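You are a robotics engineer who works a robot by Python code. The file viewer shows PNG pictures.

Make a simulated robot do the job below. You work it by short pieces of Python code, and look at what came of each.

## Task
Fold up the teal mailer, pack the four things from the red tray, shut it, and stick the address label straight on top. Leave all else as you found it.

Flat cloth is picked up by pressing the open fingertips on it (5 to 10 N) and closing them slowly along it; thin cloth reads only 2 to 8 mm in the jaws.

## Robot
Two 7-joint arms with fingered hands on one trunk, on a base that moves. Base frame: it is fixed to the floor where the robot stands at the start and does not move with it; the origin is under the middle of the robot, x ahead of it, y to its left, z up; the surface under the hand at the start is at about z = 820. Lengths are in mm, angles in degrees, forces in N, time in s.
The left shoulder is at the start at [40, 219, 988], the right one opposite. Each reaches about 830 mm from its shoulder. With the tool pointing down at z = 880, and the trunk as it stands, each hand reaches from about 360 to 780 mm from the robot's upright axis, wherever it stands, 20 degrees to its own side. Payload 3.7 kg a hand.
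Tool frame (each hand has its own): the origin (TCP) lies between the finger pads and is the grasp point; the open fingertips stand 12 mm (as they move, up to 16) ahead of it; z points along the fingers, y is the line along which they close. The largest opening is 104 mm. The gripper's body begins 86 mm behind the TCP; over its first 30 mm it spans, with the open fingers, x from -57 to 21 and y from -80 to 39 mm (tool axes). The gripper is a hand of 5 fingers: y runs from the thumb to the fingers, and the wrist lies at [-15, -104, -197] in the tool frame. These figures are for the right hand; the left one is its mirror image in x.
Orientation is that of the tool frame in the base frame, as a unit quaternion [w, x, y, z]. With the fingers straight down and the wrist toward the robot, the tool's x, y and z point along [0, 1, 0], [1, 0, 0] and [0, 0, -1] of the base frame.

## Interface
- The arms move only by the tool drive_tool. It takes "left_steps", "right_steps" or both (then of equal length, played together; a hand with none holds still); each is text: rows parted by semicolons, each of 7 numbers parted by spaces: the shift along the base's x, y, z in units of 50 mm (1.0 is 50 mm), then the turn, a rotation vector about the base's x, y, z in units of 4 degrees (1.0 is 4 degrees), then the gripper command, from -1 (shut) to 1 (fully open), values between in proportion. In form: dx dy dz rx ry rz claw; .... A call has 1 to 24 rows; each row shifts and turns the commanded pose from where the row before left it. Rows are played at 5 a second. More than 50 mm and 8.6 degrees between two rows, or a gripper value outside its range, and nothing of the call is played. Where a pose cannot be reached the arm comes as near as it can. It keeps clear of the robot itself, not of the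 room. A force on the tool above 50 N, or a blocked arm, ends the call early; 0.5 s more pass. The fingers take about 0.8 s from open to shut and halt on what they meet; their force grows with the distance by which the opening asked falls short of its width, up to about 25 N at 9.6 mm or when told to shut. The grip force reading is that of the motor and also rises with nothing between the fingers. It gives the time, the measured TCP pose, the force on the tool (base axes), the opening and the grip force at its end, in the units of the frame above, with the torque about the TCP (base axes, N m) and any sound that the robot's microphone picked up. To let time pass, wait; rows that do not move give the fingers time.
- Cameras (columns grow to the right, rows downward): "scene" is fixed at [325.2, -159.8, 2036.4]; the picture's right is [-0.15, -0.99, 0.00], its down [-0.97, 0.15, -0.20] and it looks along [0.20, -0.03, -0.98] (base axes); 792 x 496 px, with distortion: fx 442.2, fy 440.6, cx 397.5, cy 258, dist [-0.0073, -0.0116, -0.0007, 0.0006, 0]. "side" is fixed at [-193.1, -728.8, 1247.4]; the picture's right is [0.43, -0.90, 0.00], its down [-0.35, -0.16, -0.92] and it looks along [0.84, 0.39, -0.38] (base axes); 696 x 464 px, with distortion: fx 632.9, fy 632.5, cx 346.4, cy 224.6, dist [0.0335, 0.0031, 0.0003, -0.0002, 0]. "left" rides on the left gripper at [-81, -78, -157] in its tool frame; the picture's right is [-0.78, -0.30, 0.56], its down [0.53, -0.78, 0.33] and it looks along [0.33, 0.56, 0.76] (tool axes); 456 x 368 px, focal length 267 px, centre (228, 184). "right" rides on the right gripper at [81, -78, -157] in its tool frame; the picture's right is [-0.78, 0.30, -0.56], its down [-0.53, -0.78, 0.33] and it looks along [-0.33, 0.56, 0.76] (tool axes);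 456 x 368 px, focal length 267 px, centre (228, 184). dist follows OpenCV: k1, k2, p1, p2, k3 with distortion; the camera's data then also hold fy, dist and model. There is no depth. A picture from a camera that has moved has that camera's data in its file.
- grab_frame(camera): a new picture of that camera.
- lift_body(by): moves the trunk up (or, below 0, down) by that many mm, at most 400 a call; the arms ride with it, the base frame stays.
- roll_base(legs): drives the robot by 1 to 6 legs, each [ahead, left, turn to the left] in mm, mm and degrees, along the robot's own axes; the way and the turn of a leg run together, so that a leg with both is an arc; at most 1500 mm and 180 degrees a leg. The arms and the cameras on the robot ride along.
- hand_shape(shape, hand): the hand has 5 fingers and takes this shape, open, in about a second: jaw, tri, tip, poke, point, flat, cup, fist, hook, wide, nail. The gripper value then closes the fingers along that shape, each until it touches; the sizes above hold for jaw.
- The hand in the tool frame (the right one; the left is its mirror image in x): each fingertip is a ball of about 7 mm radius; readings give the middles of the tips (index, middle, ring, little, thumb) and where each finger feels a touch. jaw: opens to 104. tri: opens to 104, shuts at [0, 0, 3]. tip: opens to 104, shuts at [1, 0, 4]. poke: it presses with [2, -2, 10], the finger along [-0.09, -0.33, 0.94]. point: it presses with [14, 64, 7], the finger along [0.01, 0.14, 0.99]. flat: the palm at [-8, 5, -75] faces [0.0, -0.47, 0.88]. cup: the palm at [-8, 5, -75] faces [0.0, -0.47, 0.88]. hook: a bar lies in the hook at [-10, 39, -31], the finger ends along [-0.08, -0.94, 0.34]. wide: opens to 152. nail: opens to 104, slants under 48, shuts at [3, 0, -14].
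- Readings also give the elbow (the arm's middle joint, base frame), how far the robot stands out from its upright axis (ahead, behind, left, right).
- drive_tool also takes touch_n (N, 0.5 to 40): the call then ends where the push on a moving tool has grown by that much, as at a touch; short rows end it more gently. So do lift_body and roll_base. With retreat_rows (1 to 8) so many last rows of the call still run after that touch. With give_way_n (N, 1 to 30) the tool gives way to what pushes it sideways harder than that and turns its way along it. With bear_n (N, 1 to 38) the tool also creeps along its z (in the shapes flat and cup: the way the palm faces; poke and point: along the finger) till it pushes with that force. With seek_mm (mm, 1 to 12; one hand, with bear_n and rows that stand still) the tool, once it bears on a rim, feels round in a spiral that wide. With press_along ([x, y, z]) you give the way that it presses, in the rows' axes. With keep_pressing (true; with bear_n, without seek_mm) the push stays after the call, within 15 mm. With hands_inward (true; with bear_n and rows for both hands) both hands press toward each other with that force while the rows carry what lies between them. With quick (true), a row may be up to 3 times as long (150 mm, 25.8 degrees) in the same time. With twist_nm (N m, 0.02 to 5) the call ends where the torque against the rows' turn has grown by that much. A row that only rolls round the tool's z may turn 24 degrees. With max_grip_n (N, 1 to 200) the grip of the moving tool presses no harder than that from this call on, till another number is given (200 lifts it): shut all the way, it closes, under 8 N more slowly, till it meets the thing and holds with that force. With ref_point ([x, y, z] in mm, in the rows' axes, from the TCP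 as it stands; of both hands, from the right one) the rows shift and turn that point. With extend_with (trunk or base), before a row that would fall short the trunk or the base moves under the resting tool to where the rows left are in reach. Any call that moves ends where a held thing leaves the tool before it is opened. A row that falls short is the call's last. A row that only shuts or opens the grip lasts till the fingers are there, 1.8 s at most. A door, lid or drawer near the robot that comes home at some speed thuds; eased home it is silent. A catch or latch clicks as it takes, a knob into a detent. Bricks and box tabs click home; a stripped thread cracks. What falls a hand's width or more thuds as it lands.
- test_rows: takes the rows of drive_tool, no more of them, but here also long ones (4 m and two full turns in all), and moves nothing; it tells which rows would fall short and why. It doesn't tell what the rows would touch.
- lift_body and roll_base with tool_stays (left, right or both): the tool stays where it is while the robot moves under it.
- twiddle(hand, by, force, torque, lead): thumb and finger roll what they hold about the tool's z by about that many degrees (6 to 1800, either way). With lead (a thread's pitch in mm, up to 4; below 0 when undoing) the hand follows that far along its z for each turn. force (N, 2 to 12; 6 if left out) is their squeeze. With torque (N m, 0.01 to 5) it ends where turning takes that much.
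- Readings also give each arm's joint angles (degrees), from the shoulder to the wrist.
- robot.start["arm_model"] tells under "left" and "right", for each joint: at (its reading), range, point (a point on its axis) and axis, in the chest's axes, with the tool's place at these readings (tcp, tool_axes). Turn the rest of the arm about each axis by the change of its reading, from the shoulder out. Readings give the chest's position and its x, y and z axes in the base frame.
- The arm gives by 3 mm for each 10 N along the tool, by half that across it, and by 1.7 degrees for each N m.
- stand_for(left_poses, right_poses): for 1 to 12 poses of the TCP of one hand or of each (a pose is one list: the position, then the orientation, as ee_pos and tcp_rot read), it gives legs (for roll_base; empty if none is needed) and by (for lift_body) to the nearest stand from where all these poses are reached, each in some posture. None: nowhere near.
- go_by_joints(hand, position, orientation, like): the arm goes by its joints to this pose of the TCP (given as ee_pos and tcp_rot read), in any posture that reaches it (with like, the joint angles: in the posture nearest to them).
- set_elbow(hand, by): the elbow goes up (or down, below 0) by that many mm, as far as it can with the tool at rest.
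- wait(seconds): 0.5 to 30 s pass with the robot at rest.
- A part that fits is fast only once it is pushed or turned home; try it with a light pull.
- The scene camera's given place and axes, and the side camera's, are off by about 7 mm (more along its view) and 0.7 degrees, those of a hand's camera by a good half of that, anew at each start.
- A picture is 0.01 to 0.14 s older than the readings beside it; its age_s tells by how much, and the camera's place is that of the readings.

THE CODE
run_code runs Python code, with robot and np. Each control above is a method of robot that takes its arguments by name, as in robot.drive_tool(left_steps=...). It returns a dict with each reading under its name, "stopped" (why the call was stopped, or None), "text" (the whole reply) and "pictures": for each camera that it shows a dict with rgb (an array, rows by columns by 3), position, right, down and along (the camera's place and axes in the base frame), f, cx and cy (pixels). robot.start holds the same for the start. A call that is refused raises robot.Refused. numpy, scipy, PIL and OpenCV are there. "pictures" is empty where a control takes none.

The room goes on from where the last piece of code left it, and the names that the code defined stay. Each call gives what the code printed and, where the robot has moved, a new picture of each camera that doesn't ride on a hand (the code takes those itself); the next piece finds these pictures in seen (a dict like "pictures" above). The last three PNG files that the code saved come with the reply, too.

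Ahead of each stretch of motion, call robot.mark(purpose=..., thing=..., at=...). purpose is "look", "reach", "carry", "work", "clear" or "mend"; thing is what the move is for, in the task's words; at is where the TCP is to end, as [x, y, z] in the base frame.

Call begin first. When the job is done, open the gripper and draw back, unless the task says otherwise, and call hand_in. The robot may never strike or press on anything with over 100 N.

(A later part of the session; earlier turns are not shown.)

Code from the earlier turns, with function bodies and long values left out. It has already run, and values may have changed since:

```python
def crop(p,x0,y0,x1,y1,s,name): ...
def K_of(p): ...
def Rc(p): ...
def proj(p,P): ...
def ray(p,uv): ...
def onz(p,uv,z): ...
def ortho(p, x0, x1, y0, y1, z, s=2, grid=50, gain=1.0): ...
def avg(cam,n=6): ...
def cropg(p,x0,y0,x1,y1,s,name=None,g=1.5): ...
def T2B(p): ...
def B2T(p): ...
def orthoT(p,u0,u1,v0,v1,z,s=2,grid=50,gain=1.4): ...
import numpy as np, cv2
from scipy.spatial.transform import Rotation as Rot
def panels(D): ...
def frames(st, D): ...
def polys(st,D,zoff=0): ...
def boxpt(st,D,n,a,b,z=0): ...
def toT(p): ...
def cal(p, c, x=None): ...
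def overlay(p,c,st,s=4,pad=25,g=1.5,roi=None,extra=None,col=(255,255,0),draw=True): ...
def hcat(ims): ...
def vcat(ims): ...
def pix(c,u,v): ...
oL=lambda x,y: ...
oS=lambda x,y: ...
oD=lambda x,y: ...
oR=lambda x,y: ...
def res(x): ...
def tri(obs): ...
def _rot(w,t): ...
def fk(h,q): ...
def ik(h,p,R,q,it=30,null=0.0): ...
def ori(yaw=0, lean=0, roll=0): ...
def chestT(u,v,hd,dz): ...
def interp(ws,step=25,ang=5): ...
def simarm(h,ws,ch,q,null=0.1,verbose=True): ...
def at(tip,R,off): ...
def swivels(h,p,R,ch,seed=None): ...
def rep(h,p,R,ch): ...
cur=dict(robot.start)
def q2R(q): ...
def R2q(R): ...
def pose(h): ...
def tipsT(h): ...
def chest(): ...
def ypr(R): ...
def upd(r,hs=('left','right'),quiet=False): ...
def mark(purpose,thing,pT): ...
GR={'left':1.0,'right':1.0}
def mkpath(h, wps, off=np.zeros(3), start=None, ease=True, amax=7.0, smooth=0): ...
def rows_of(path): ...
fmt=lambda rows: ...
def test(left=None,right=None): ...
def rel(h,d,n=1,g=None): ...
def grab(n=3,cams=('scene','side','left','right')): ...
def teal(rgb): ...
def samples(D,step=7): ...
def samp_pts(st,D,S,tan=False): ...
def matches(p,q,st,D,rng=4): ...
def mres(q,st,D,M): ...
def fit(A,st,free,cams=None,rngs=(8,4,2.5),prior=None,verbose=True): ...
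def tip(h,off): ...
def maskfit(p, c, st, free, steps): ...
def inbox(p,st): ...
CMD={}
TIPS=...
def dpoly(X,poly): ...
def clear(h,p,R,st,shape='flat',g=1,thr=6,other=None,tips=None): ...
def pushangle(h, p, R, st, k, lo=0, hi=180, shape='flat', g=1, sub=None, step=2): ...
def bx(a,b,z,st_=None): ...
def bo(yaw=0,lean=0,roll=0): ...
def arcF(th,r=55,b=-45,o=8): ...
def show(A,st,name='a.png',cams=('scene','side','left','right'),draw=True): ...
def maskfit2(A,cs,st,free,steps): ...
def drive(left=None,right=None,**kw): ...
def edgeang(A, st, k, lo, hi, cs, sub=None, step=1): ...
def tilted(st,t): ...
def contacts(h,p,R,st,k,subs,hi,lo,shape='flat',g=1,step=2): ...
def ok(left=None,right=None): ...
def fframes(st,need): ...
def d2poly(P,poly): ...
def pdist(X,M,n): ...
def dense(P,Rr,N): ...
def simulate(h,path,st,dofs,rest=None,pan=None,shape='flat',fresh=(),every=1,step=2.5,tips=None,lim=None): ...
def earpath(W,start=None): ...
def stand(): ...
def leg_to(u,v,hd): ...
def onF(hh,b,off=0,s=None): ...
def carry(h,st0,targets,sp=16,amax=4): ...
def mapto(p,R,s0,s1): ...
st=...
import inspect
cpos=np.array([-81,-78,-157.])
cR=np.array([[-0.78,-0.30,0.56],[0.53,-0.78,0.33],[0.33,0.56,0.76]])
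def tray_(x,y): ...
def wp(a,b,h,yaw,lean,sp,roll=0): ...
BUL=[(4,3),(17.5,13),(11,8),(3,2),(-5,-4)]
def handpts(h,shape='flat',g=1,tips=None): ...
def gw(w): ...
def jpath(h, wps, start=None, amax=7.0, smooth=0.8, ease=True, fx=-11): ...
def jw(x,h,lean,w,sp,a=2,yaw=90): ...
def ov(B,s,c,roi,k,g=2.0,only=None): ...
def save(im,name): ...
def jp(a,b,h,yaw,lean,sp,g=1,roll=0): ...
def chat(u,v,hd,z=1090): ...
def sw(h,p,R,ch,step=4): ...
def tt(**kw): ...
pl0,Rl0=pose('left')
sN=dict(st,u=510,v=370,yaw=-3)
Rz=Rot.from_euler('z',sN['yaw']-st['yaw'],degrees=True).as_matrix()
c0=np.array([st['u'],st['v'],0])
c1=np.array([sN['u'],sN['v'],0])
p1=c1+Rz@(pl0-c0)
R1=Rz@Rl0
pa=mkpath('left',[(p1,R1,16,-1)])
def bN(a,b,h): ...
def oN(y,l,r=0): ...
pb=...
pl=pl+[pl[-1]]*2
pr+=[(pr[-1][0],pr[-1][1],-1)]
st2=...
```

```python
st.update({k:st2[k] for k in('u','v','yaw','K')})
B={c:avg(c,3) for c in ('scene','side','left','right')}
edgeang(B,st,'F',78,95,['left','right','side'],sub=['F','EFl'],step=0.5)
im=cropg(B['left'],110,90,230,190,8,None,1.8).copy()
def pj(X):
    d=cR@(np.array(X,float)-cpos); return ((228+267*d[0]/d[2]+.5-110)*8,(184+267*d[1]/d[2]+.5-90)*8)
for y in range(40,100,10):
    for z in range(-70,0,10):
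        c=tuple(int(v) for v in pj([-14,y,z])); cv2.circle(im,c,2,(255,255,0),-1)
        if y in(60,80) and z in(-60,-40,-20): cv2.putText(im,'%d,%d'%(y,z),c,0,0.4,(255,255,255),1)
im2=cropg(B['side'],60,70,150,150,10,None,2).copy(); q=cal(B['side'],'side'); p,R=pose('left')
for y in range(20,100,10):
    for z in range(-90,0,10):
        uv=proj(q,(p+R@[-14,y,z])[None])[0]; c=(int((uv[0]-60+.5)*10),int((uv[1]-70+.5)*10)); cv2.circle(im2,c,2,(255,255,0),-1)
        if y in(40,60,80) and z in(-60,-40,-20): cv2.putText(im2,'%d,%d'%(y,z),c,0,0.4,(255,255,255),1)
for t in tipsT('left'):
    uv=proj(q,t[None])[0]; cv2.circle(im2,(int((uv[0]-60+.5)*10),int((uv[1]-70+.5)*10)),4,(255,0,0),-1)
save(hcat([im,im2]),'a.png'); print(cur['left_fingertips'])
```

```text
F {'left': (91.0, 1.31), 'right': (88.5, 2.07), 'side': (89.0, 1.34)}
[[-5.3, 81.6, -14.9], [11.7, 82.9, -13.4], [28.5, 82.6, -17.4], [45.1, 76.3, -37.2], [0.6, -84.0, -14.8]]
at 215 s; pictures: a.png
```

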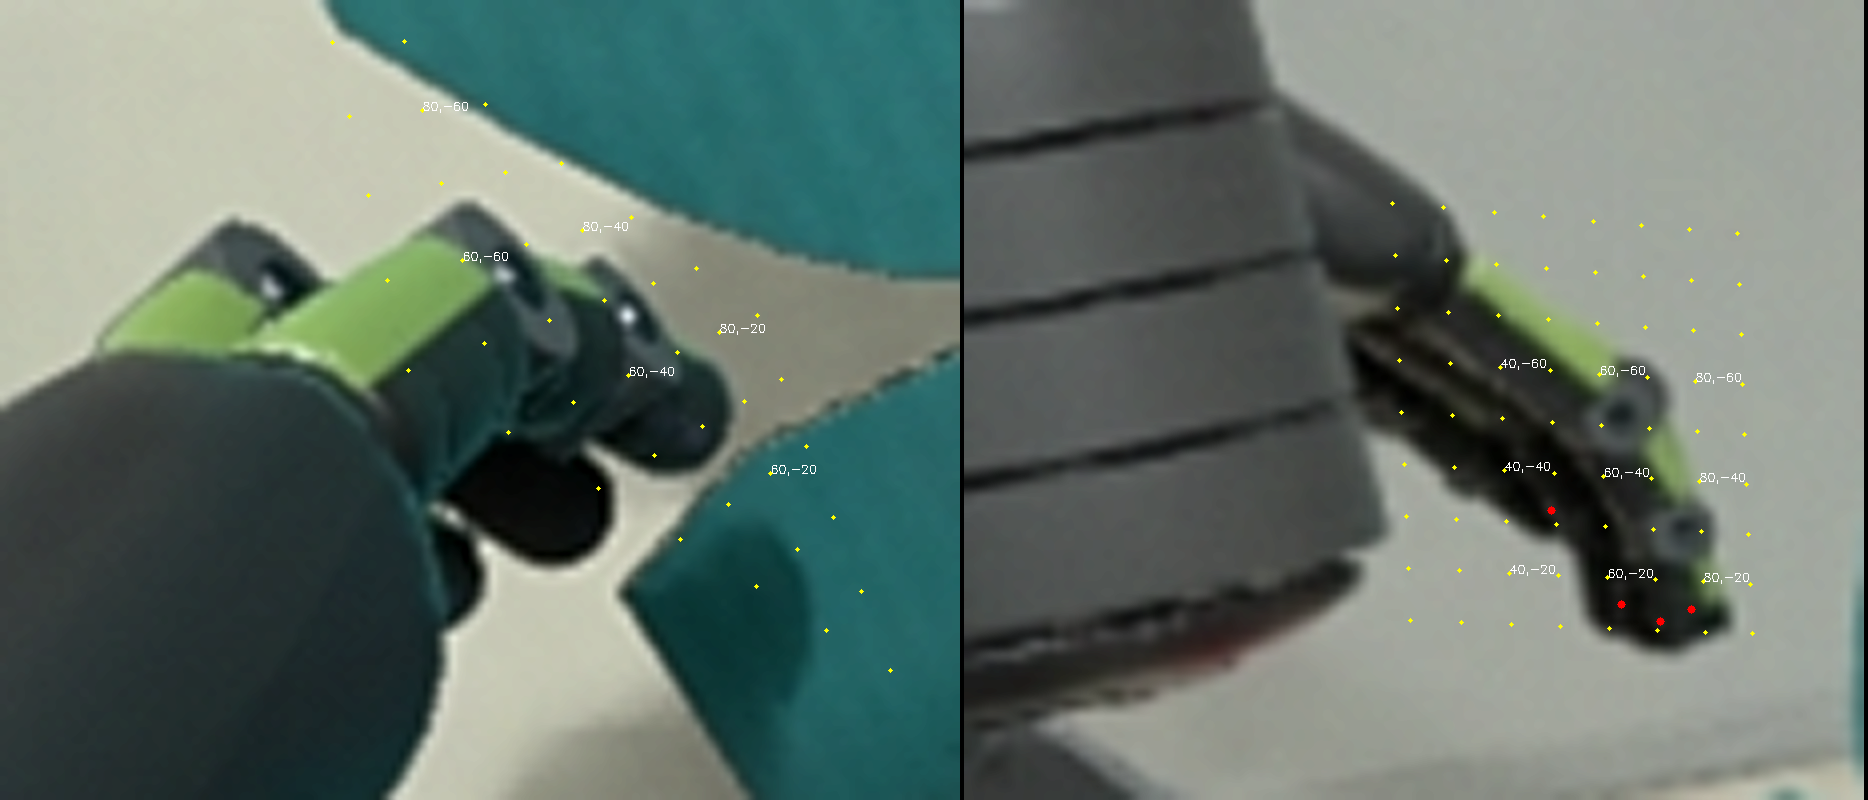

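```python
st['F']=89
TIPS['wide']=[[5.3,81.8,-14.5],[-11.7,82.3,-13.2],[-28.2,81.5,-16.5],[-45.1,76.3,-37],[0,-83.8,-14.5]]
BULS={'jaw':[(4,3),(17.5,13),(11,8),(3,2),(-5,-4)],'wide':[(9,4.5),(20,13),(14,9),(4,2),(-5,-4)]}
_hp2=handpts
def handpts(h,shape='flat',g=1,tips=None):
    global BUL
    BUL=BULS.get(shape,BULS['jaw']); return _hp2(h,shape,g,tips)
src=inspect.getsource(simulate).replace("dy=20 if k in fresh else 60","dy=30 if k in fresh else 60").replace("step=2.5","step=1.2")
exec(src)
IW=np.array([-5.3,81.8,-14.5])
def kpt(K,s,n,b): k=np.radians(K); return bx(71+s*np.cos(k)+n*np.sin(k),b,-1+s*np.sin(k)-n*np.cos(k))
def ltpath(b=143,roll=-22,yaw=6,l0=-12,l1=-10,l2=0,aend=77):
    W=[(kpt(61,88,-12,b+6),bo(yaw,l0,roll),10),(kpt(61,77,8,b+2),None,8),(kpt(61,62,22,b-3),None,8),
       (kpt(70,61,16,b-3),None,8),(kpt(80,61,10,b-3),bo(yaw,l1,roll),8),(bx(aend,b-3,60),None,6),(bx(aend,b-3,60),bo(yaw,l2,roll),6)]
    return mkpath('left',W,IW,smooth=0.5,amax=3.5)
for kw in (dict(),dict(b=147,roll=-25,yaw=8)):
    pl=ltpath(**kw); print(kw,len(pl),tt(left=pl))
    s3,rest=simulate('left',pl,dict(st,EKl=0,EFl=0,Wl=0,L=0),['K','EKl','Wl','L','F','EFl'],rest={'K':56,'F':89},shape='wide',fresh=('EKl','Wl','L','EFl'),every=1,lim={'K':(-2,92.5),'F':(-2,92.5)})
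    print(inbox(pl[-1][0]+np.array(TIPS['wide'])*[-1,1,1]@pl[-1][1].T,st).round(0).tolist(),clear('left',pl[-1][0],pl[-1][1],s3,'wide',1,6,other=(*pose('right'),'jaw',-1)),(pl[-1][0]+pl[-1][1]@[15,-104,-197]).round(0))
```

```text
{} 20 every row is in reach
1 {'K': 56, 'EKl': 0, 'Wl': 0, 'L': 0, 'F': 89, 'EFl': 0} []
2 {'K': 56, 'EKl': 0, 'Wl': 0, 'L': 0, 'F': 89, 'EFl': 0} []
3 {'K': 56, 'EKl': 0, 'Wl': 0, 'L': 0, 'F': 89, 'EFl': 0} []
4 {'K': 56, 'EKl': 0, 'Wl': 0, 'L': 0, 'F': 89, 'EFl': 0} []
5 {'K': 56, 'EKl': 0, 'Wl': 0, 'L': 0, 'F': 89, 'EFl': 0} []
6 {'K': 50, 'EKl': -2, 'Wl': 0, 'L': 0, 'F': 89, 'EFl': 0} ['EKl-mid0:0.3N']
7 {'K': 44, 'EKl': -2, 'Wl': 0, 'L': 0, 'F': 89, 'EFl': 0} ['EKl-mid0:0.6N', 'EKl-floor:0.6N']
8 {'K': 38, 'EKl': -1, 'Wl': 0, 'L': 0, 'F': 89, 'EFl': 0} ['EKl-mid0:1.1N', 'EKl-floor:1.1N']
9 {'K': 34, 'EKl': -1, 'Wl': 0, 'L': 0, 'F': 89, 'EFl': 0} ['EKl-ring0:1.5N', 'EKl-floor:1.6N']
10 {'K': 40, 'EKl': -2, 'Wl': 0, 'L': 0, 'F': 89, 'EFl': 0} ['EKl-mid0:1.0N', 'EKl-floor:0.8N']
11 {'K': 48, 'EKl': -2, 'Wl': 0, 'L': 0, 'F': 89, 'EFl': 0} ['EKl-mid0:0.5N']
12 {'K': 55, 'EKl': -1, 'Wl': 0, 'L': 0, 'F': 89, 'EFl': 0} []
13 {'K': 56, 'EKl': 0, 'Wl': 0, 'L': 0, 'F': 89, 'EFl': 0} []
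14 {'K': 56, 'EKl': 0, 'Wl': 0, 'L': 0, 'F': 89, 'EFl': 0} []
15 {'K': 56, 'EKl': 0, 'Wl': 0, 'L': 0, 'F': 89, 'EFl': 0} []
16 {'K': 56, 'EKl': 0, 'Wl': 0, 'L': 0, 'F': 89, 'EFl': 0} []
17 {'K': 56, 'EKl': 0, 'Wl': 0, 'L': 0, 'F': 89, 'EFl': 0} []
18 {'K': 56, 'EKl': 0, 'Wl': 0, 'L': 0, 'F': 89, 'EFl': 0} []
19 {'K': 56, 'EKl': 0, 'Wl': 0, 'L': 0, 'F': 89, 'EFl': 0} []
[[77.0, 140.0, 60.0], [76.0, 155.0, 52.0], [73.0, 172.0, 49.0], [66.0, 194.0, 62.0], [-88.0, 128.0, 58.0]] {'EFl': 'thumb1:2', 'other': 'cam-cam:34'} [ 408.  588. 1044.]
{'b': 147, 'roll': -25, 'yaw': 8} 21 every row is in reach
1 {'K': 56, 'EKl': 0, 'Wl': 0, 'L': 0, 'F': 89, 'EFl': 0} []
2 {'K': 56, 'EKl': 0, 'Wl': 0, 'L': 0, 'F': 89, 'EFl': 0} []
3 {'K': 56, 'EKl': 0, 'Wl': 0, 'L': 0, 'F': 89, 'EFl': 0} []
4 {'K': 56, 'EKl': 0, 'Wl': 0, 'L': 0, 'F': 89, 'EFl': 0} []
5 {'K': 56, 'EKl': 0, 'Wl': 0, 'L': 0, 'F': 89, 'EFl': 0} []
6 {'K': 56, 'EKl': 0, 'Wl': 0, 'L': 0, 'F': 89, 'EFl': 0} []
7 {'K': 50, 'EKl': -2, 'Wl': 0, 'L': 0, 'F': 89, 'EFl': 0} ['EKl-mid0:0.3N']
8 {'K': 44, 'EKl': -2, 'Wl': 0, 'L': 0, 'F': 89, 'EFl': 0} ['EKl-mid0:0.7N', 'EKl-floor:0.6N']
9 {'K': 37, 'EKl': -1, 'Wl': 0, 'L': 0, 'F': 89, 'EFl': 0} ['EKl-ring0:1.2N', 'EKl-floor:1.5N']
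10 {'K': 33, 'EKl': -1, 'Wl': 0, 'L': 0, 'F': 89, 'EFl': 0} ['EKl-ring0:1.6N', 'EKl-floor:1.9N']
11 {'K': 40, 'EKl': -2, 'Wl': 0, 'L': 0, 'F': 89, 'EFl': 0} ['EKl-mid0:1.1N', 'EKl-floor:1.1N']
12 {'K': 48, 'EKl': -2, 'Wl': 0, 'L': 0, 'F': 89, 'EFl': 0} ['EKl-mid0:0.5N']
13 {'K': 55, 'EKl': -1, 'Wl': 0, 'L': 0, 'F': 89, 'EFl': 0} []
14 {'K': 56, 'EKl': 0, 'Wl': 0, 'L': 0, 'F': 89, 'EFl': 0} []
15 {'K': 56, 'EKl': 0, 'Wl': 0, 'L': 0, 'F': 89, 'EFl': 0} []
16 {'K': 56, 'EKl': 0, 'Wl': 0, 'L': 0, 'F': 89, 'EFl': 0} []
17 {'K': 56, 'EKl': 0, 'Wl': 0, 'L': 0, 'F': 89, 'EFl': 0} []
18 {'K': 56, 'EKl': 0, 'Wl': 0, 'L': 0, 'F': 89, 'EFl': 0} []
19 {'K': 56, 'EKl': 0, 'Wl': 0, 'L': 0, 'F': 89, 'EFl': 0} []
20 {'K': 56, 'EKl': 0, 'Wl': 0, 'L': 0, 'F': 89, 'EFl': 0} []
[[77.0, 144.0, 60.0], [75.0, 159.0, 52.0], [72.0, 175.0, 48.0], [64.0, 198.0, 59.0], [-88.0, 126.0, 58.0]] {'EFl': 'thumb1:1', 'other': 'cam-cam:40'} [ 405.  593. 1039.]
at 215 s; pictures: scene, side
```

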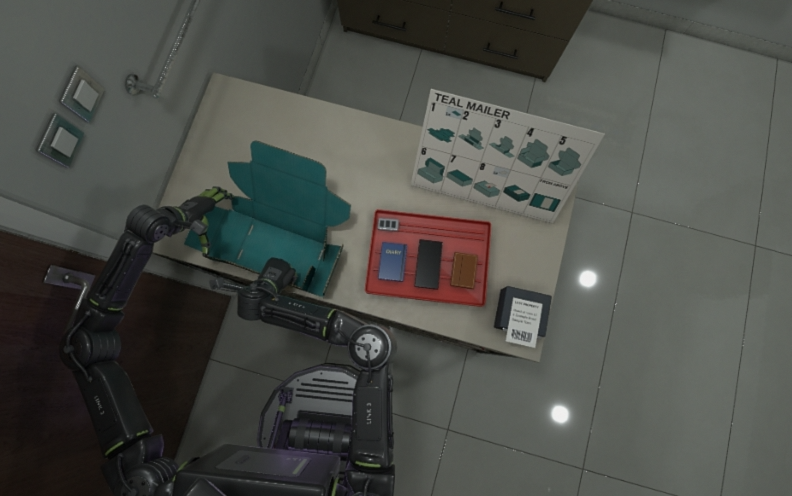

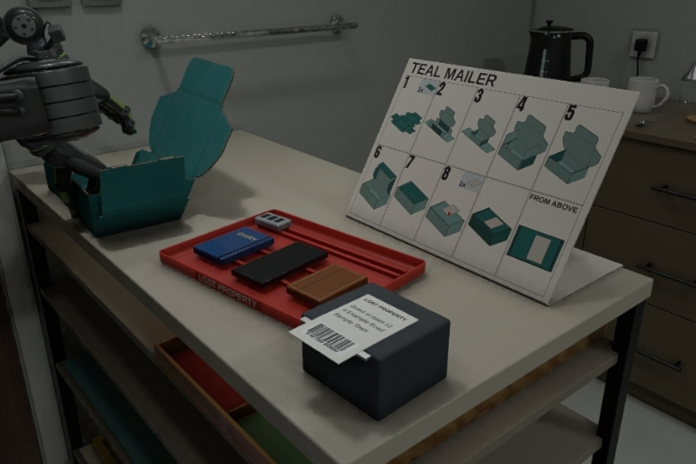

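```python
def ltpath(b=140,roll=-20,yaw=6,l0=-10,l1=-10,l2=0,aend=77,hend=60):
    W=[(kpt(61,100,-6,b+20),bo(yaw,l0,roll),12),(kpt(61,91,15,b+19),None,10),(kpt(61,72,25,b+13),None,10),(kpt(62,61,22,b+4),None,9),
       (kpt(70,61,16,b+1),None,8),(kpt(80,61,10,b),bo(yaw,l1,roll),8),(bx(aend,b,hend),None,6),(bx(aend,b,hend),bo(yaw,l2,roll),6)]
    return mkpath('left',W,IW,smooth=0.5,amax=3.5)
for kw in (dict(),dict(b=137,roll=-24,yaw=5,l1=-11)):
    pl=ltpath(**kw); print(kw,len(pl),tt(left=pl))
    s3,rest=simulate('left',pl,dict(st,EKl=0,EFl=0,Wl=0,L=0),['K','EKl','Wl','L','F','EFl'],rest={'K':58,'F':89},shape='wide',fresh=('EKl','Wl','L','EFl'),every=1,lim={'K':(60.5,92.5),'F':(-2,92.5)})
    print(inbox(pl[-1][0]+np.array(TIPS['wide'])*[-1,1,1]@pl[-1][1].T,st).round(0).tolist(),clear('left',pl[-1][0],pl[-1][1],s3,'wide',1,8,other=(*pose('right'),'jaw',-1)),(pl[-1][0]+pl[-1][1]@[15,-104,-197]).round(0))
```

```text
{} 21 every row is in reach
1 {'K': 60, 'EKl': 0, 'Wl': 0, 'L': 0, 'F': 89, 'EFl': 0} []
2 {'K': 60, 'EKl': 0, 'Wl': 0, 'L': 0, 'F': 89, 'EFl': 0} []
3 {'K': 60, 'EKl': 0, 'Wl': 0, 'L': 0, 'F': 89, 'EFl': 0} []
4 {'K': 60, 'EKl': 0, 'Wl': 0, 'L': 0, 'F': 89, 'EFl': 0} []
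5 {'K': 60, 'EKl': 0, 'Wl': 0, 'L': 0, 'F': 89, 'EFl': 0} []
6 {'K': 60, 'EKl': 0, 'Wl': 0, 'L': 0, 'F': 89, 'EFl': 0} []
7 {'K': 60, 'EKl': 0, 'Wl': 0, 'L': 0, 'F': 89, 'EFl': 0} []
8 {'K': 60, 'EKl': 0, 'Wl': 0, 'L': 0, 'F': 89, 'EFl': 0} []
9 {'K': 60, 'EKl': 0, 'Wl': 0, 'L': 0, 'F': 89, 'EFl': 0} []
10 {'K': 63, 'EKl': 3, 'Wl': 0, 'L': 0, 'F': 89, 'EFl': 0} ['EKl-idx2:0.3N']
11 {'K': 67, 'EKl': 5, 'Wl': 0, 'L': 0, 'F': 89, 'EFl': 0} ['EKl-idx2:0.6N']
12 {'K': 70, 'EKl': 6, 'Wl': 0, 'L': 0, 'F': 89, 'EFl': 0} ['EKl-idx1:0.7N']
13 {'K': 75, 'EKl': 8, 'Wl': 0, 'L': 0, 'F': 89, 'EFl': 0} ['EKl-idx1:0.9N']
14 {'K': 79, 'EKl': 10, 'Wl': 0, 'L': 0, 'F': 89, 'EFl': 0} ['EKl-idx1:1.2N']
15 {'K': 83, 'EKl': 12, 'Wl': 0, 'L': 0, 'F': 89, 'EFl': 0} ['EKl-idx1:1.4N']
16 {'K': 86, 'EKl': 13, 'Wl': 0, 'L': 0, 'F': 89, 'EFl': 0} ['EKl-idx1:1.4N']
17 {'K': 88, 'EKl': 14, 'Wl': 0, 'L': 0, 'F': 89, 'EFl': 0} ['EKl-idx1:1.4N']
18 {'K': 89, 'EKl': 15, 'Wl': 0, 'L': 0, 'F': 89, 'EFl': 0} ['EKl-idx1:1.6N']
19 {'K': 89, 'EKl': 15, 'Wl': 0, 'L': 0, 'F': 89, 'EFl': 0} ['EKl-idx1:1.8N']
20 {'K': 90, 'EKl': 15, 'Wl': 0, 'L': 0, 'F': 89, 'EFl': 0} ['EKl-idx1:1.8N']
[[77.0, 140.0, 60.0], [76.0, 155.0, 53.0], [73.0, 172.0, 50.0], [66.0, 194.0, 64.0], [-88.0, 128.0, 58.0]] {'EFl': 'thumb1:1', 'EKl': 'idx1:0', 'Wl': 'idx3:7', 'other': 'cam-cam:30'} [ 408.  582. 1047.]
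{'b': 137, 'roll': -24, 'yaw': 5, 'l1': -11} 21 every row is in reach
1 {'K': 60, 'EKl': 0, 'Wl': 0, 'L': 0, 'F': 89, 'EFl': 0} []
2 {'K': 60, 'EKl': 0, 'Wl': 0, 'L': 0, 'F': 89, 'EFl': 0} []
3 {'K': 60, 'EKl': 0, 'Wl': 0, 'L': 0, 'F': 89, 'EFl': 0} []
4 {'K': 60, 'EKl': 0, 'Wl': 0, 'L': 0, 'F': 89, 'EFl': 0} []
5 {'K': 60, 'EKl': 0, 'Wl': 0, 'L': 0, 'F': 89, 'EFl': 0} []
6 {'K': 60, 'EKl': 0, 'Wl': 0, 'L': 0, 'F': 89, 'EFl': 0} []
7 {'K': 60, 'EKl': 0, 'Wl': 0, 'L': 0, 'F': 89, 'EFl': 0} []
8 {'K': 60, 'EKl': 0, 'Wl': 0, 'L': 0, 'F': 89, 'EFl': 0} []
9 {'K': 60, 'EKl': 0, 'Wl': 0, 'L': 0, 'F': 89, 'EFl': 0} []
10 {'K': 62, 'EKl': 2, 'Wl': 0, 'L': 0, 'F': 89, 'EFl': 0} ['EKl-idx2:0.3N']
11 {'K': 67, 'EKl': 5, 'Wl': 0, 'L': 0, 'F': 89, 'EFl': 0} ['EKl-idx2:0.6N']
12 {'K': 71, 'EKl': 6, 'Wl': 0, 'L': 0, 'F': 89, 'EFl': 0} ['EKl-idx2:1.1N']
13 {'K': 75, 'EKl': 8, 'Wl': 0, 'L': 0, 'F': 89, 'EFl': 0} ['EKl-idx1:0.9N']
14 {'K': 80, 'EKl': 10, 'Wl': 0, 'L': 0, 'F': 89, 'EFl': 0} ['EKl-idx1:1.2N']
15 {'K': 84, 'EKl': 11, 'Wl': 0, 'L': 0, 'F': 89, 'EFl': 0} ['EKl-idx1:1.4N']
16 {'K': 87, 'EKl': 13, 'Wl': 0, 'L': 0, 'F': 89, 'EFl': 0} ['EKl-idx1:1.4N']
17 {'K': 89, 'EKl': 14, 'Wl': 0, 'L': 0, 'F': 89, 'EFl': 0} ['EKl-idx1:1.5N']
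18 {'K': 90, 'EKl': 14, 'Wl': 0, 'L': 0, 'F': 89, 'EFl': 0} ['EKl-idx1:1.7N']
19 {'K': 90, 'EKl': 14, 'Wl': 0, 'L': 0, 'F': 89, 'EFl': 0} ['EKl-idx1:1.8N']
20 {'K': 91, 'EKl': 14, 'Wl': 0, 'L': 0, 'F': 89, 'EFl': 0} ['EKl-idx1:1.8N']
[[77.0, 137.0, 60.0], [76.0, 152.0, 52.0], [74.0, 168.0, 48.0], [67.0, 192.0, 60.0], [-88.0, 127.0, 58.0]] {'EFl': 'thumb1:2', 'EKl': 'idx1:0', 'Wl': 'idx3:7', 'other': 'cam-cam:38'} [ 410.  593. 1040.]
at 215 s; pictures: scene, side
```

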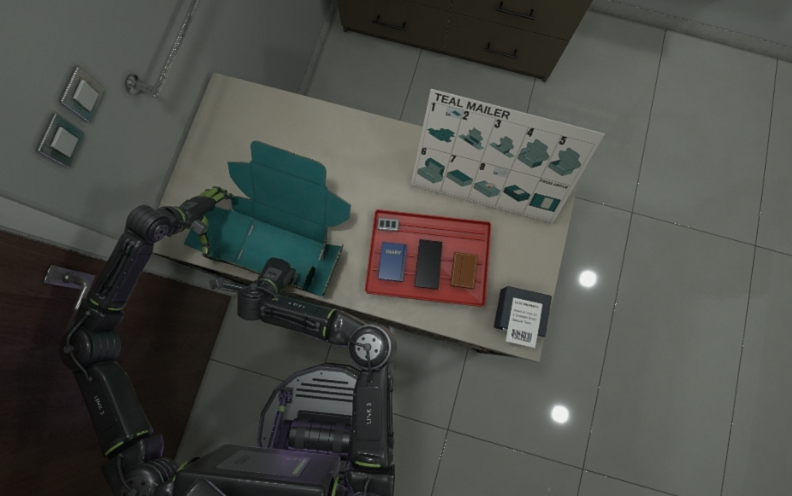

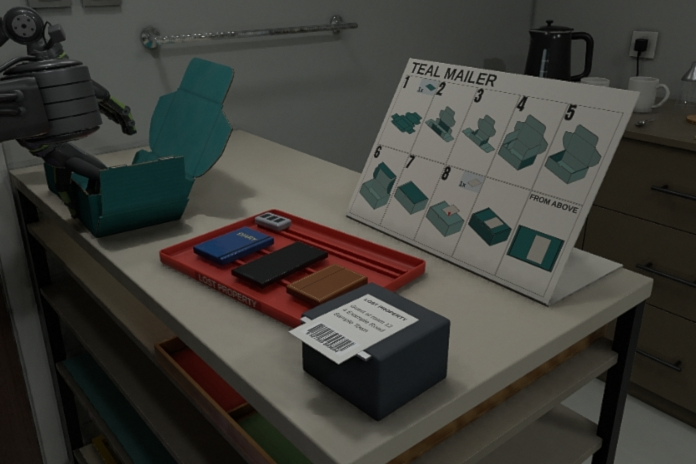

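```python
pl=ltpath(b=138,roll=-24,yaw=5,l1=-11)
k=max(i for i,a in enumerate(pl) if ypr(a[1])[1]<-10.3)
print(k,len(pl))
mark('work','teal mailer: pull the back wall upright and span both end walls',pl[-1][0])
r=drive(left=pl[:k+1],hold=1)
print(r.get('left_touch'),inbox(tipsT('left'),st).round(0).tolist(),r.get('right_still pressing with'))
A=grab()
st2=fit(A,dict(st,K=86,EKl=13,L=0),['K'],cams=['scene','side'],rngs=(12,6,3))
st2=fit(A,st2,['u','v','yaw','K','EKl'],rngs=(6,4,2.5))
show(A,st2,'a.png')
```

```text
16 21
t=218.9  {'left_touch': [[-7.6, 74.6, -24.4], None, None, None, None], 'right_still pressing with': 18, 'right_touch': [[5.1, -0.2, 4.1], [-12.5, -0.9, 3.9], [-27.7, -1.2, 0.4], [-42.3, -3.9, -12.2], [-0.3, -4.1, 1.5]], "left joints allow a turn about the tool's z of": [50.0, -90.0]}
  l p [515.7 500.7 880.4] ypr [  0.2 -10.9 -24.4] F [ 0.8  1.  -0.1] w 151.5 g 0.1 elb [ 154.  629. 1045.] q [76, 43, -69, 67, 91, -66, 19]
[[-7.6, 74.6, -24.4], None, None, None, None] [[82.0, 138.0, 58.0], [79.0, 154.0, 50.0], [76.0, 170.0, 47.0], [70.0, 193.0, 59.0], [-83.0, 129.0, 87.0]] 18
K=85.0(0.1) {'scene': (254, 0.56), 'side': (104, 0.58)}
u=507.9(0.3) v=370.1(0.4) yaw=-4.8(0.1) K=85.3(0.1) EKl=9.1(1.1) {'scene': (237, 0.45), 'side': (102, 0.62), 'left': (34, 0.6), 'right': (6, 2.32)}
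at 219 s; pictures: scene, side, a.png
```

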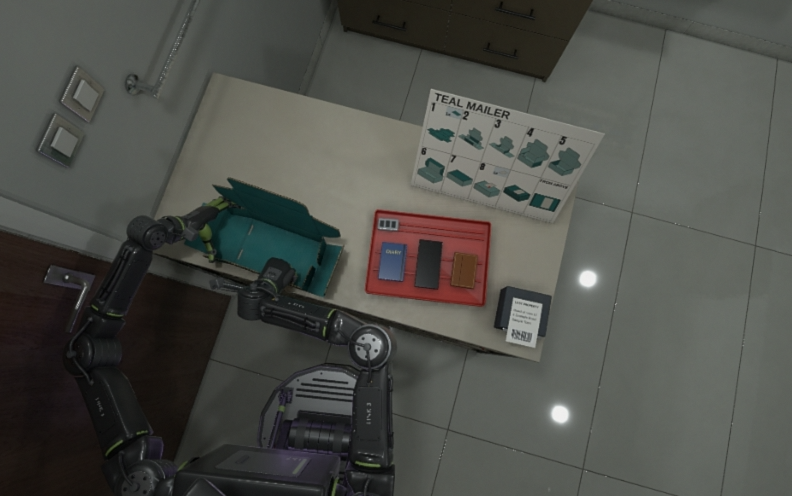

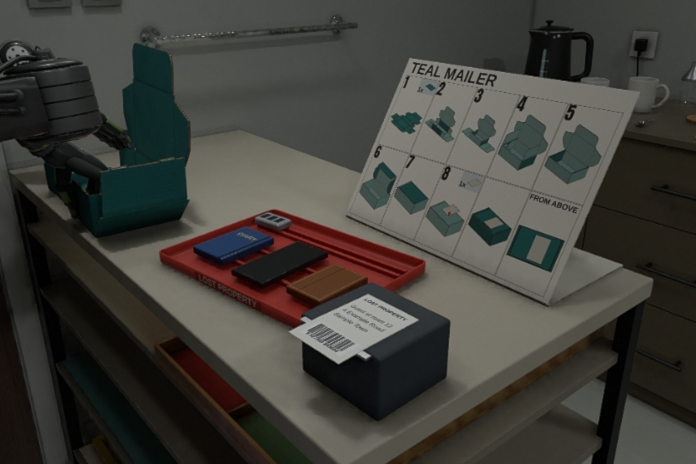

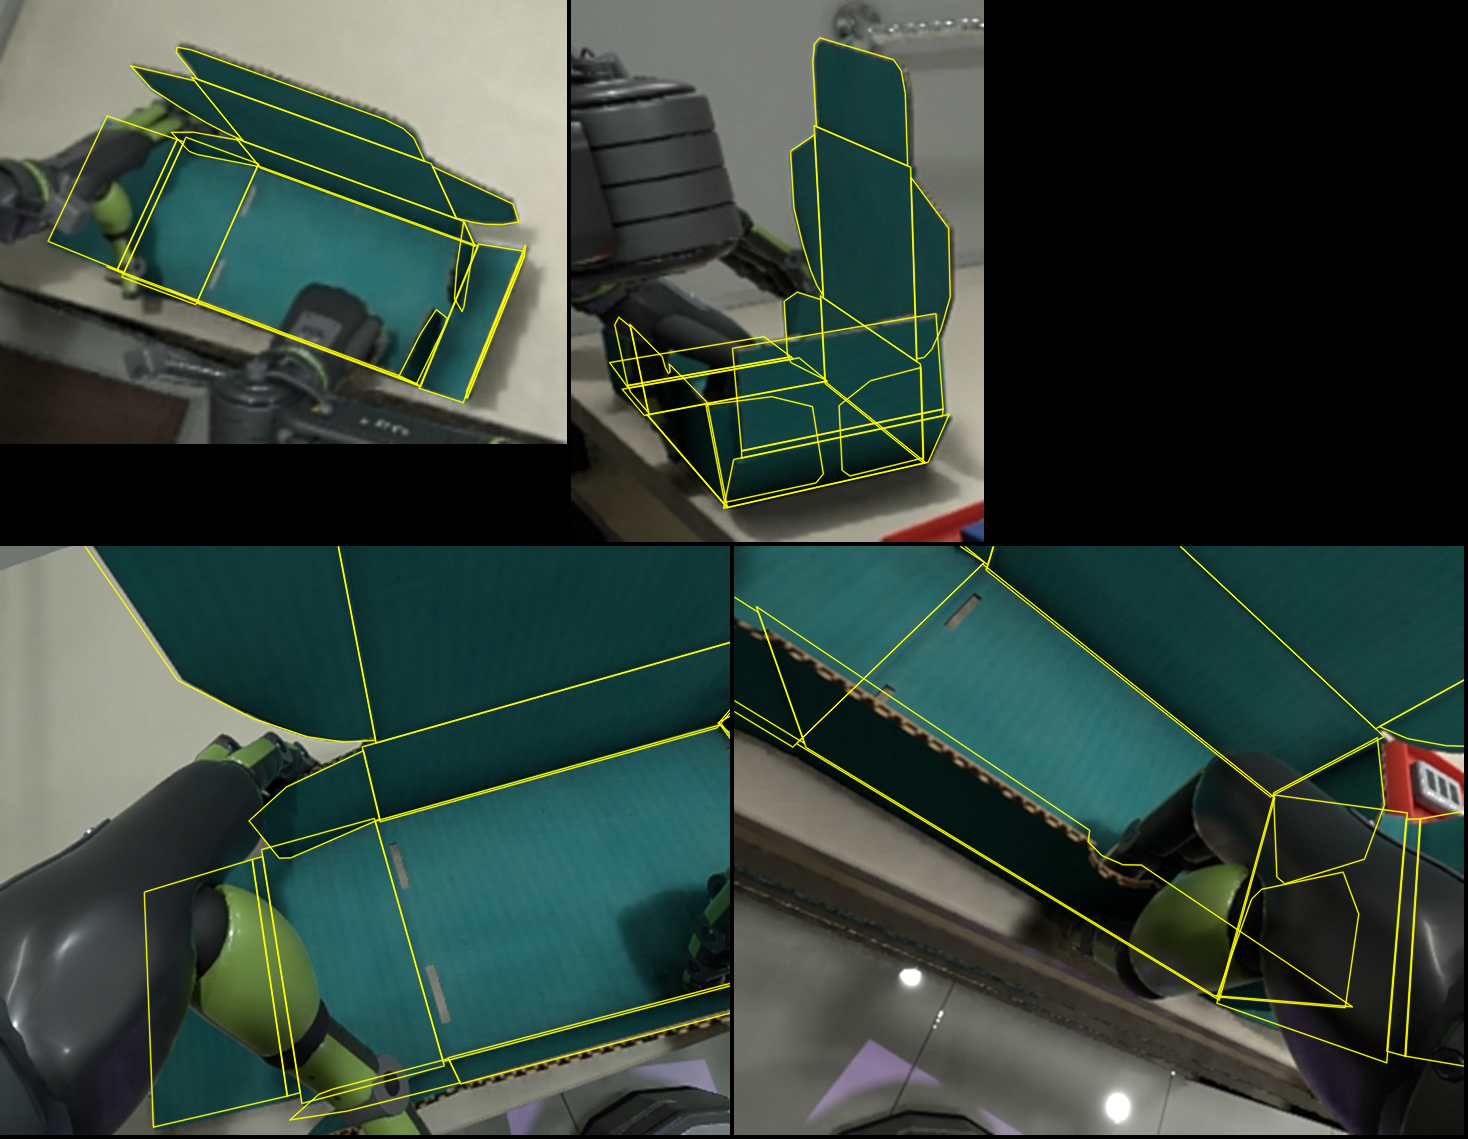

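```python
st.update(u=507.5,v=370.5,yaw=-4.8,K=85.3,EKl=9)
pl=mkpath('left',[(bx(77.5,138,59),bo(5,-9.5,-24),4),(bx(78,138,58),bo(5,1,-24),5)],IW,start=CMD['left'],amax=3.5)
pl+=[(pl[-1][0],pl[-1][1],0.93)]
r=drive(left=pl,hold=2)
print(r.get('left_touch'),inbox(tipsT('left'),st).round(0).tolist(),r.get('right_still pressing with'))
A=grab()
st2=fit(A,dict(st,K=90,EKl=13,F=90),['u','v','yaw','K','EKl','F'],rngs=(6,4,2.5))
show(A,st2,'a.png')
```

```text
t=221.0  {'left_mean force': [1.61, 2.21, 17.36], 'left_touch': [[-6.1, 71.1, -18.2], None, None, None, [-2.4, -65.7, -19.9]], 'right_mean force': [1.77, -0.61, 17.24], 'right_still pressing with': 18, 'right_touch': [[4.7, 0.6, 3.4], [-11.7, -2.0, 3.1], [-26.6, 0.2, 1.5], [-43.4, -3.1, -12.1], [-0.2, -2.2, 2.0]], "left joints allow a turn about the tool's z of": [60.0, -120.0]}
  l p [516.1 499.9 873.4] ypr [  0.2  -0.3 -24.1] F [ 0.6  2.6 17. ] w 150.6 g 4.9 elb [ 125.  644. 1027.] q [71, 49, -67, 76, 88, -54, 19]
[[-6.1, 71.1, -18.2], None, None, None, [-2.4, -65.7, -19.9]] [[76.0, 137.0, 64.0], [77.0, 152.0, 58.0], [72.0, 167.0, 50.0], [64.0, 187.0, 62.0], [-85.0, 124.0, 66.0]] 18
u=507.9(0.4) v=370.8(0.4) yaw=-4.8(0.1) K=90.9(0.1) EKl=5.7(2.0) F=87.7(1.4) {'scene': (180, 0.4), 'side': (96, 0.74), 'left': (16, 0.95), 'right': (11, 1.22)}
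at 221 s; pictures: scene, side, a.png
```

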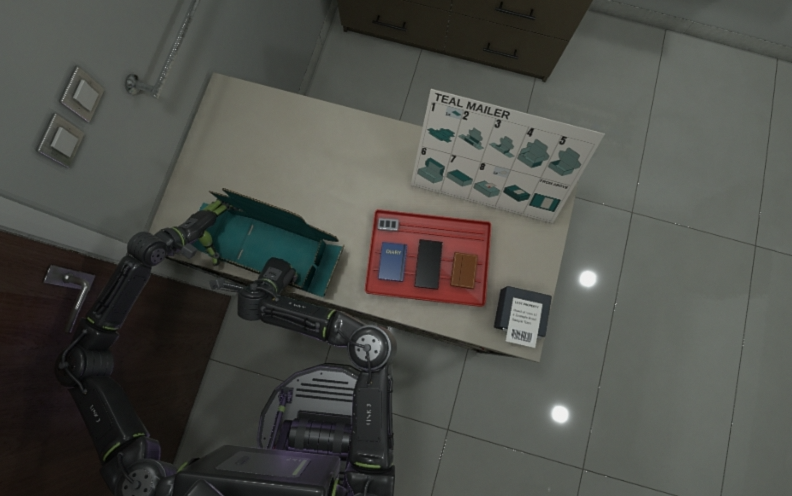

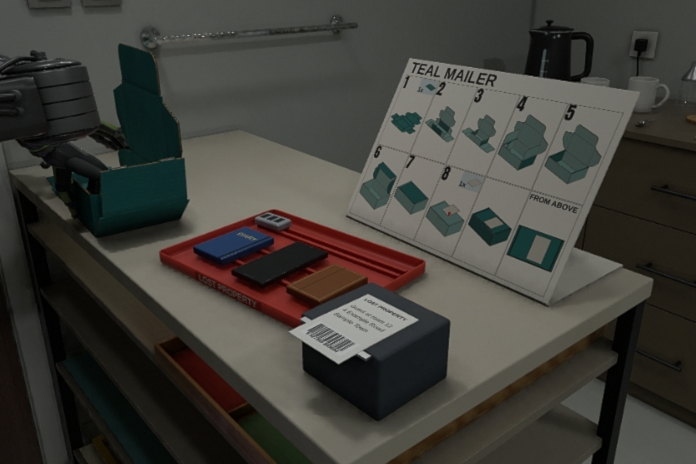

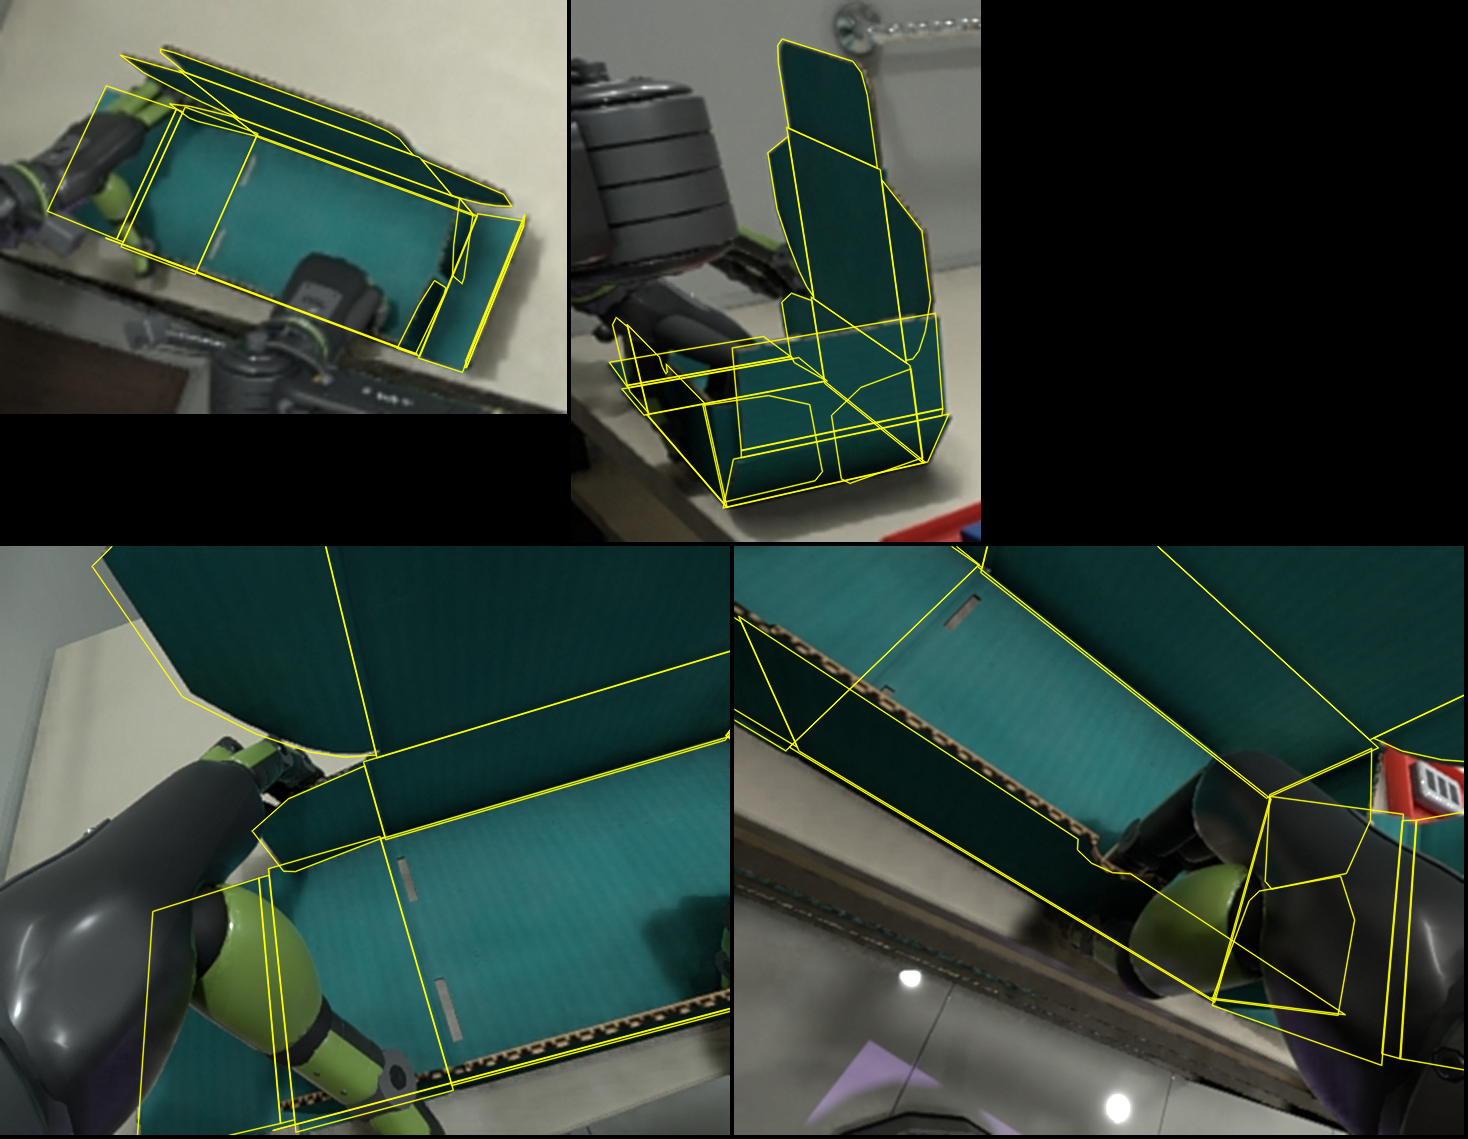

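```python
st.update(u=507.7,v=370.6,yaw=-4.8,K=91,F=90.5,EKl=8,EFl=3,EKr=82,EFr=87,Sr=45,Ur=18,Ir=18)
p0,R0_=pose('right'); print(inbox(p0,st))
def jq(a,b,h,yaw,lean,w,sp,roll=0): return (bx(a,b,h),bo(yaw,lean,roll),sp,gw(w))
GR['right']=gw(62)
rollA=[jw(-78,112,34,70,16,a=-3),jw(-38,124,37,70,16,a=-3),jw(-1,125,38,70,15,a=-3),jw(35,117,35,70,13,a=-3),jw(49,104,30,70,11,a=-3),jw(55,88,25,71,10,a=-3)]
cands={'front':[jq(-52,-28,55,4,-4,62,24,5),jq(-55,-36,98,10,0,62,24,6),jq(-88,-110,108,32,8,62,26,8),jq(-92,-190,110,58,18,66,26,6),jq(-45,-218,110,80,28,70,24,2)],
       'top':[jq(-52,-28,55,4,-4,62,24,5),jq(-50,-40,108,12,0,62,26,6),jq(-32,-110,160,40,6,62,26,8),jq(-15,-200,160,70,16,66,26,5),jq(-5,-215,125,86,28,70,22,0)]}
oth=(*pose('left'),'wide',0.93)
for k,W in cands.items():
    pa=jpath('right',W+rollA,start=(p0,R0_),smooth=0.9,amax=8)
    print(k,len(pa),tt(right=pa))
    print([(i,c) for i,c in enumerate(clear('right',a[0],a[1],st,'jaw',a[2],9,other=oth) for a in pa) if c and i<len(pa)-12])
    cands[k]=pa
GR['right']=-1
```

```text
[[-68.8 -24.1  15.3]]
front 31 every row is in reach
[(0, {'base': 'mid0:-0', 'table': 'mid0:2', 'other': 'cam-cam:43'}), (1, {'other': 'cam-cam:42'}), (2, {'other': 'cam-cam:44'}), (10, {'Ir': 'lit0:-5'}), (11, {'Ir': 'ring1:3'}), (18, {'Ir': 'mid1:-0'})]
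top 30 every row is in reach
[(0, {'base': 'mid0:-0', 'table': 'mid0:2', 'other': 'cam-cam:43'}), (1, {'other': 'cam-cam:42'}), (2, {'other': 'cam-cam:44'}), (17, {'Ir': 'mid1:2'})]
at 221 s; pictures: scene, side
```

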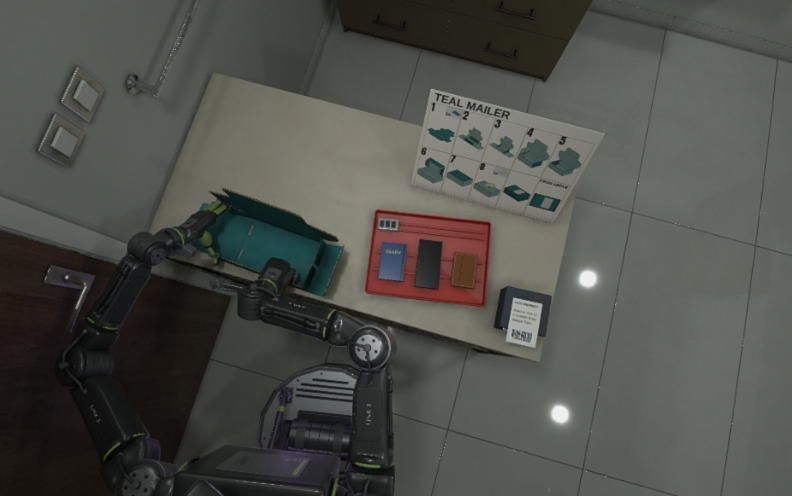

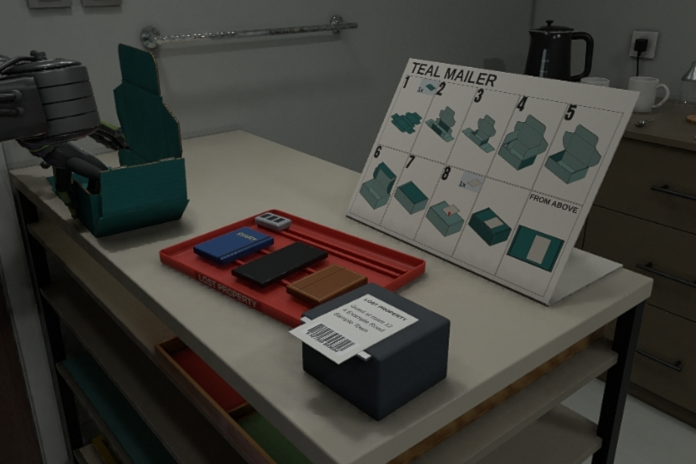

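```python
up=np.array([0,0,10.])
GR['right']=gw(62)
W=[jq(-52,-28,65,4,-6,62,24,5),jq(-50,-40,118,12,-2,62,26,6),jq(-32,-110,170,40,4,62,26,8),jq(-15,-200,170,70,14,66,26,5),jq(-5,-218,136,86,26,70,22,0)]
pa=jpath('right',W,start=(p0+up,R0_),smooth=0.9,amax=8)
GR['right']=-1
pa=[(p0,R0_,-1),(p0+up*0.7,R0_,-0.4)]+pa
if ok(right=pa):
    mark('reach','teal mailer: right side wall',pa[-1][0])
    r=drive(right=pa); CMD['right']=None
    print(r.get('left_touch'),B2T(r['left_contact_force']),inbox(tipsT('right'),st).round(0).tolist())
    A=grab()
    st2=fit(A,st,['u','v','yaw','K','F'],rngs=(6,4,2.5))
    show(A,st2,'a.png')
```

```text
t=225.5  {'left_touch': [[-7.4, 71.6, -18.4], None, None, None, [1.9, -65.7, -20.4]], "right joints allow a turn about the tool's z of": [20.0, -150.0]}
  r p [467.6 119.5 939.8] ypr [80.8 25.6  0. ] F [-0.6 -0.5 -0.3] w 53.8 g 0.1 elb [ 250. -270. 1051.] q [74, 58, -72, 100, 123, -44, -47]
[[-7.4, 71.6, -18.4], None, None, None, [1.9, -65.7, -20.4]] [-1.3  3.5 16.3] [[-22.0, -221.0, 130.0], [-6.0, -222.0, 129.0], [11.0, -224.0, 133.0], [24.0, -229.0, 144.0], [-22.0, -284.0, 100.0]]
u=507.5(0.3) v=371.2(0.4) yaw=-5.1(0.1) K=90.1(0.1) F=86.9(1.1) {'scene': (132, 0.34), 'side': (73, 0.5), 'left': (25, 0.71), 'right': (96, 1.0)}
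at 226 s; pictures: scene, side, a.png
```

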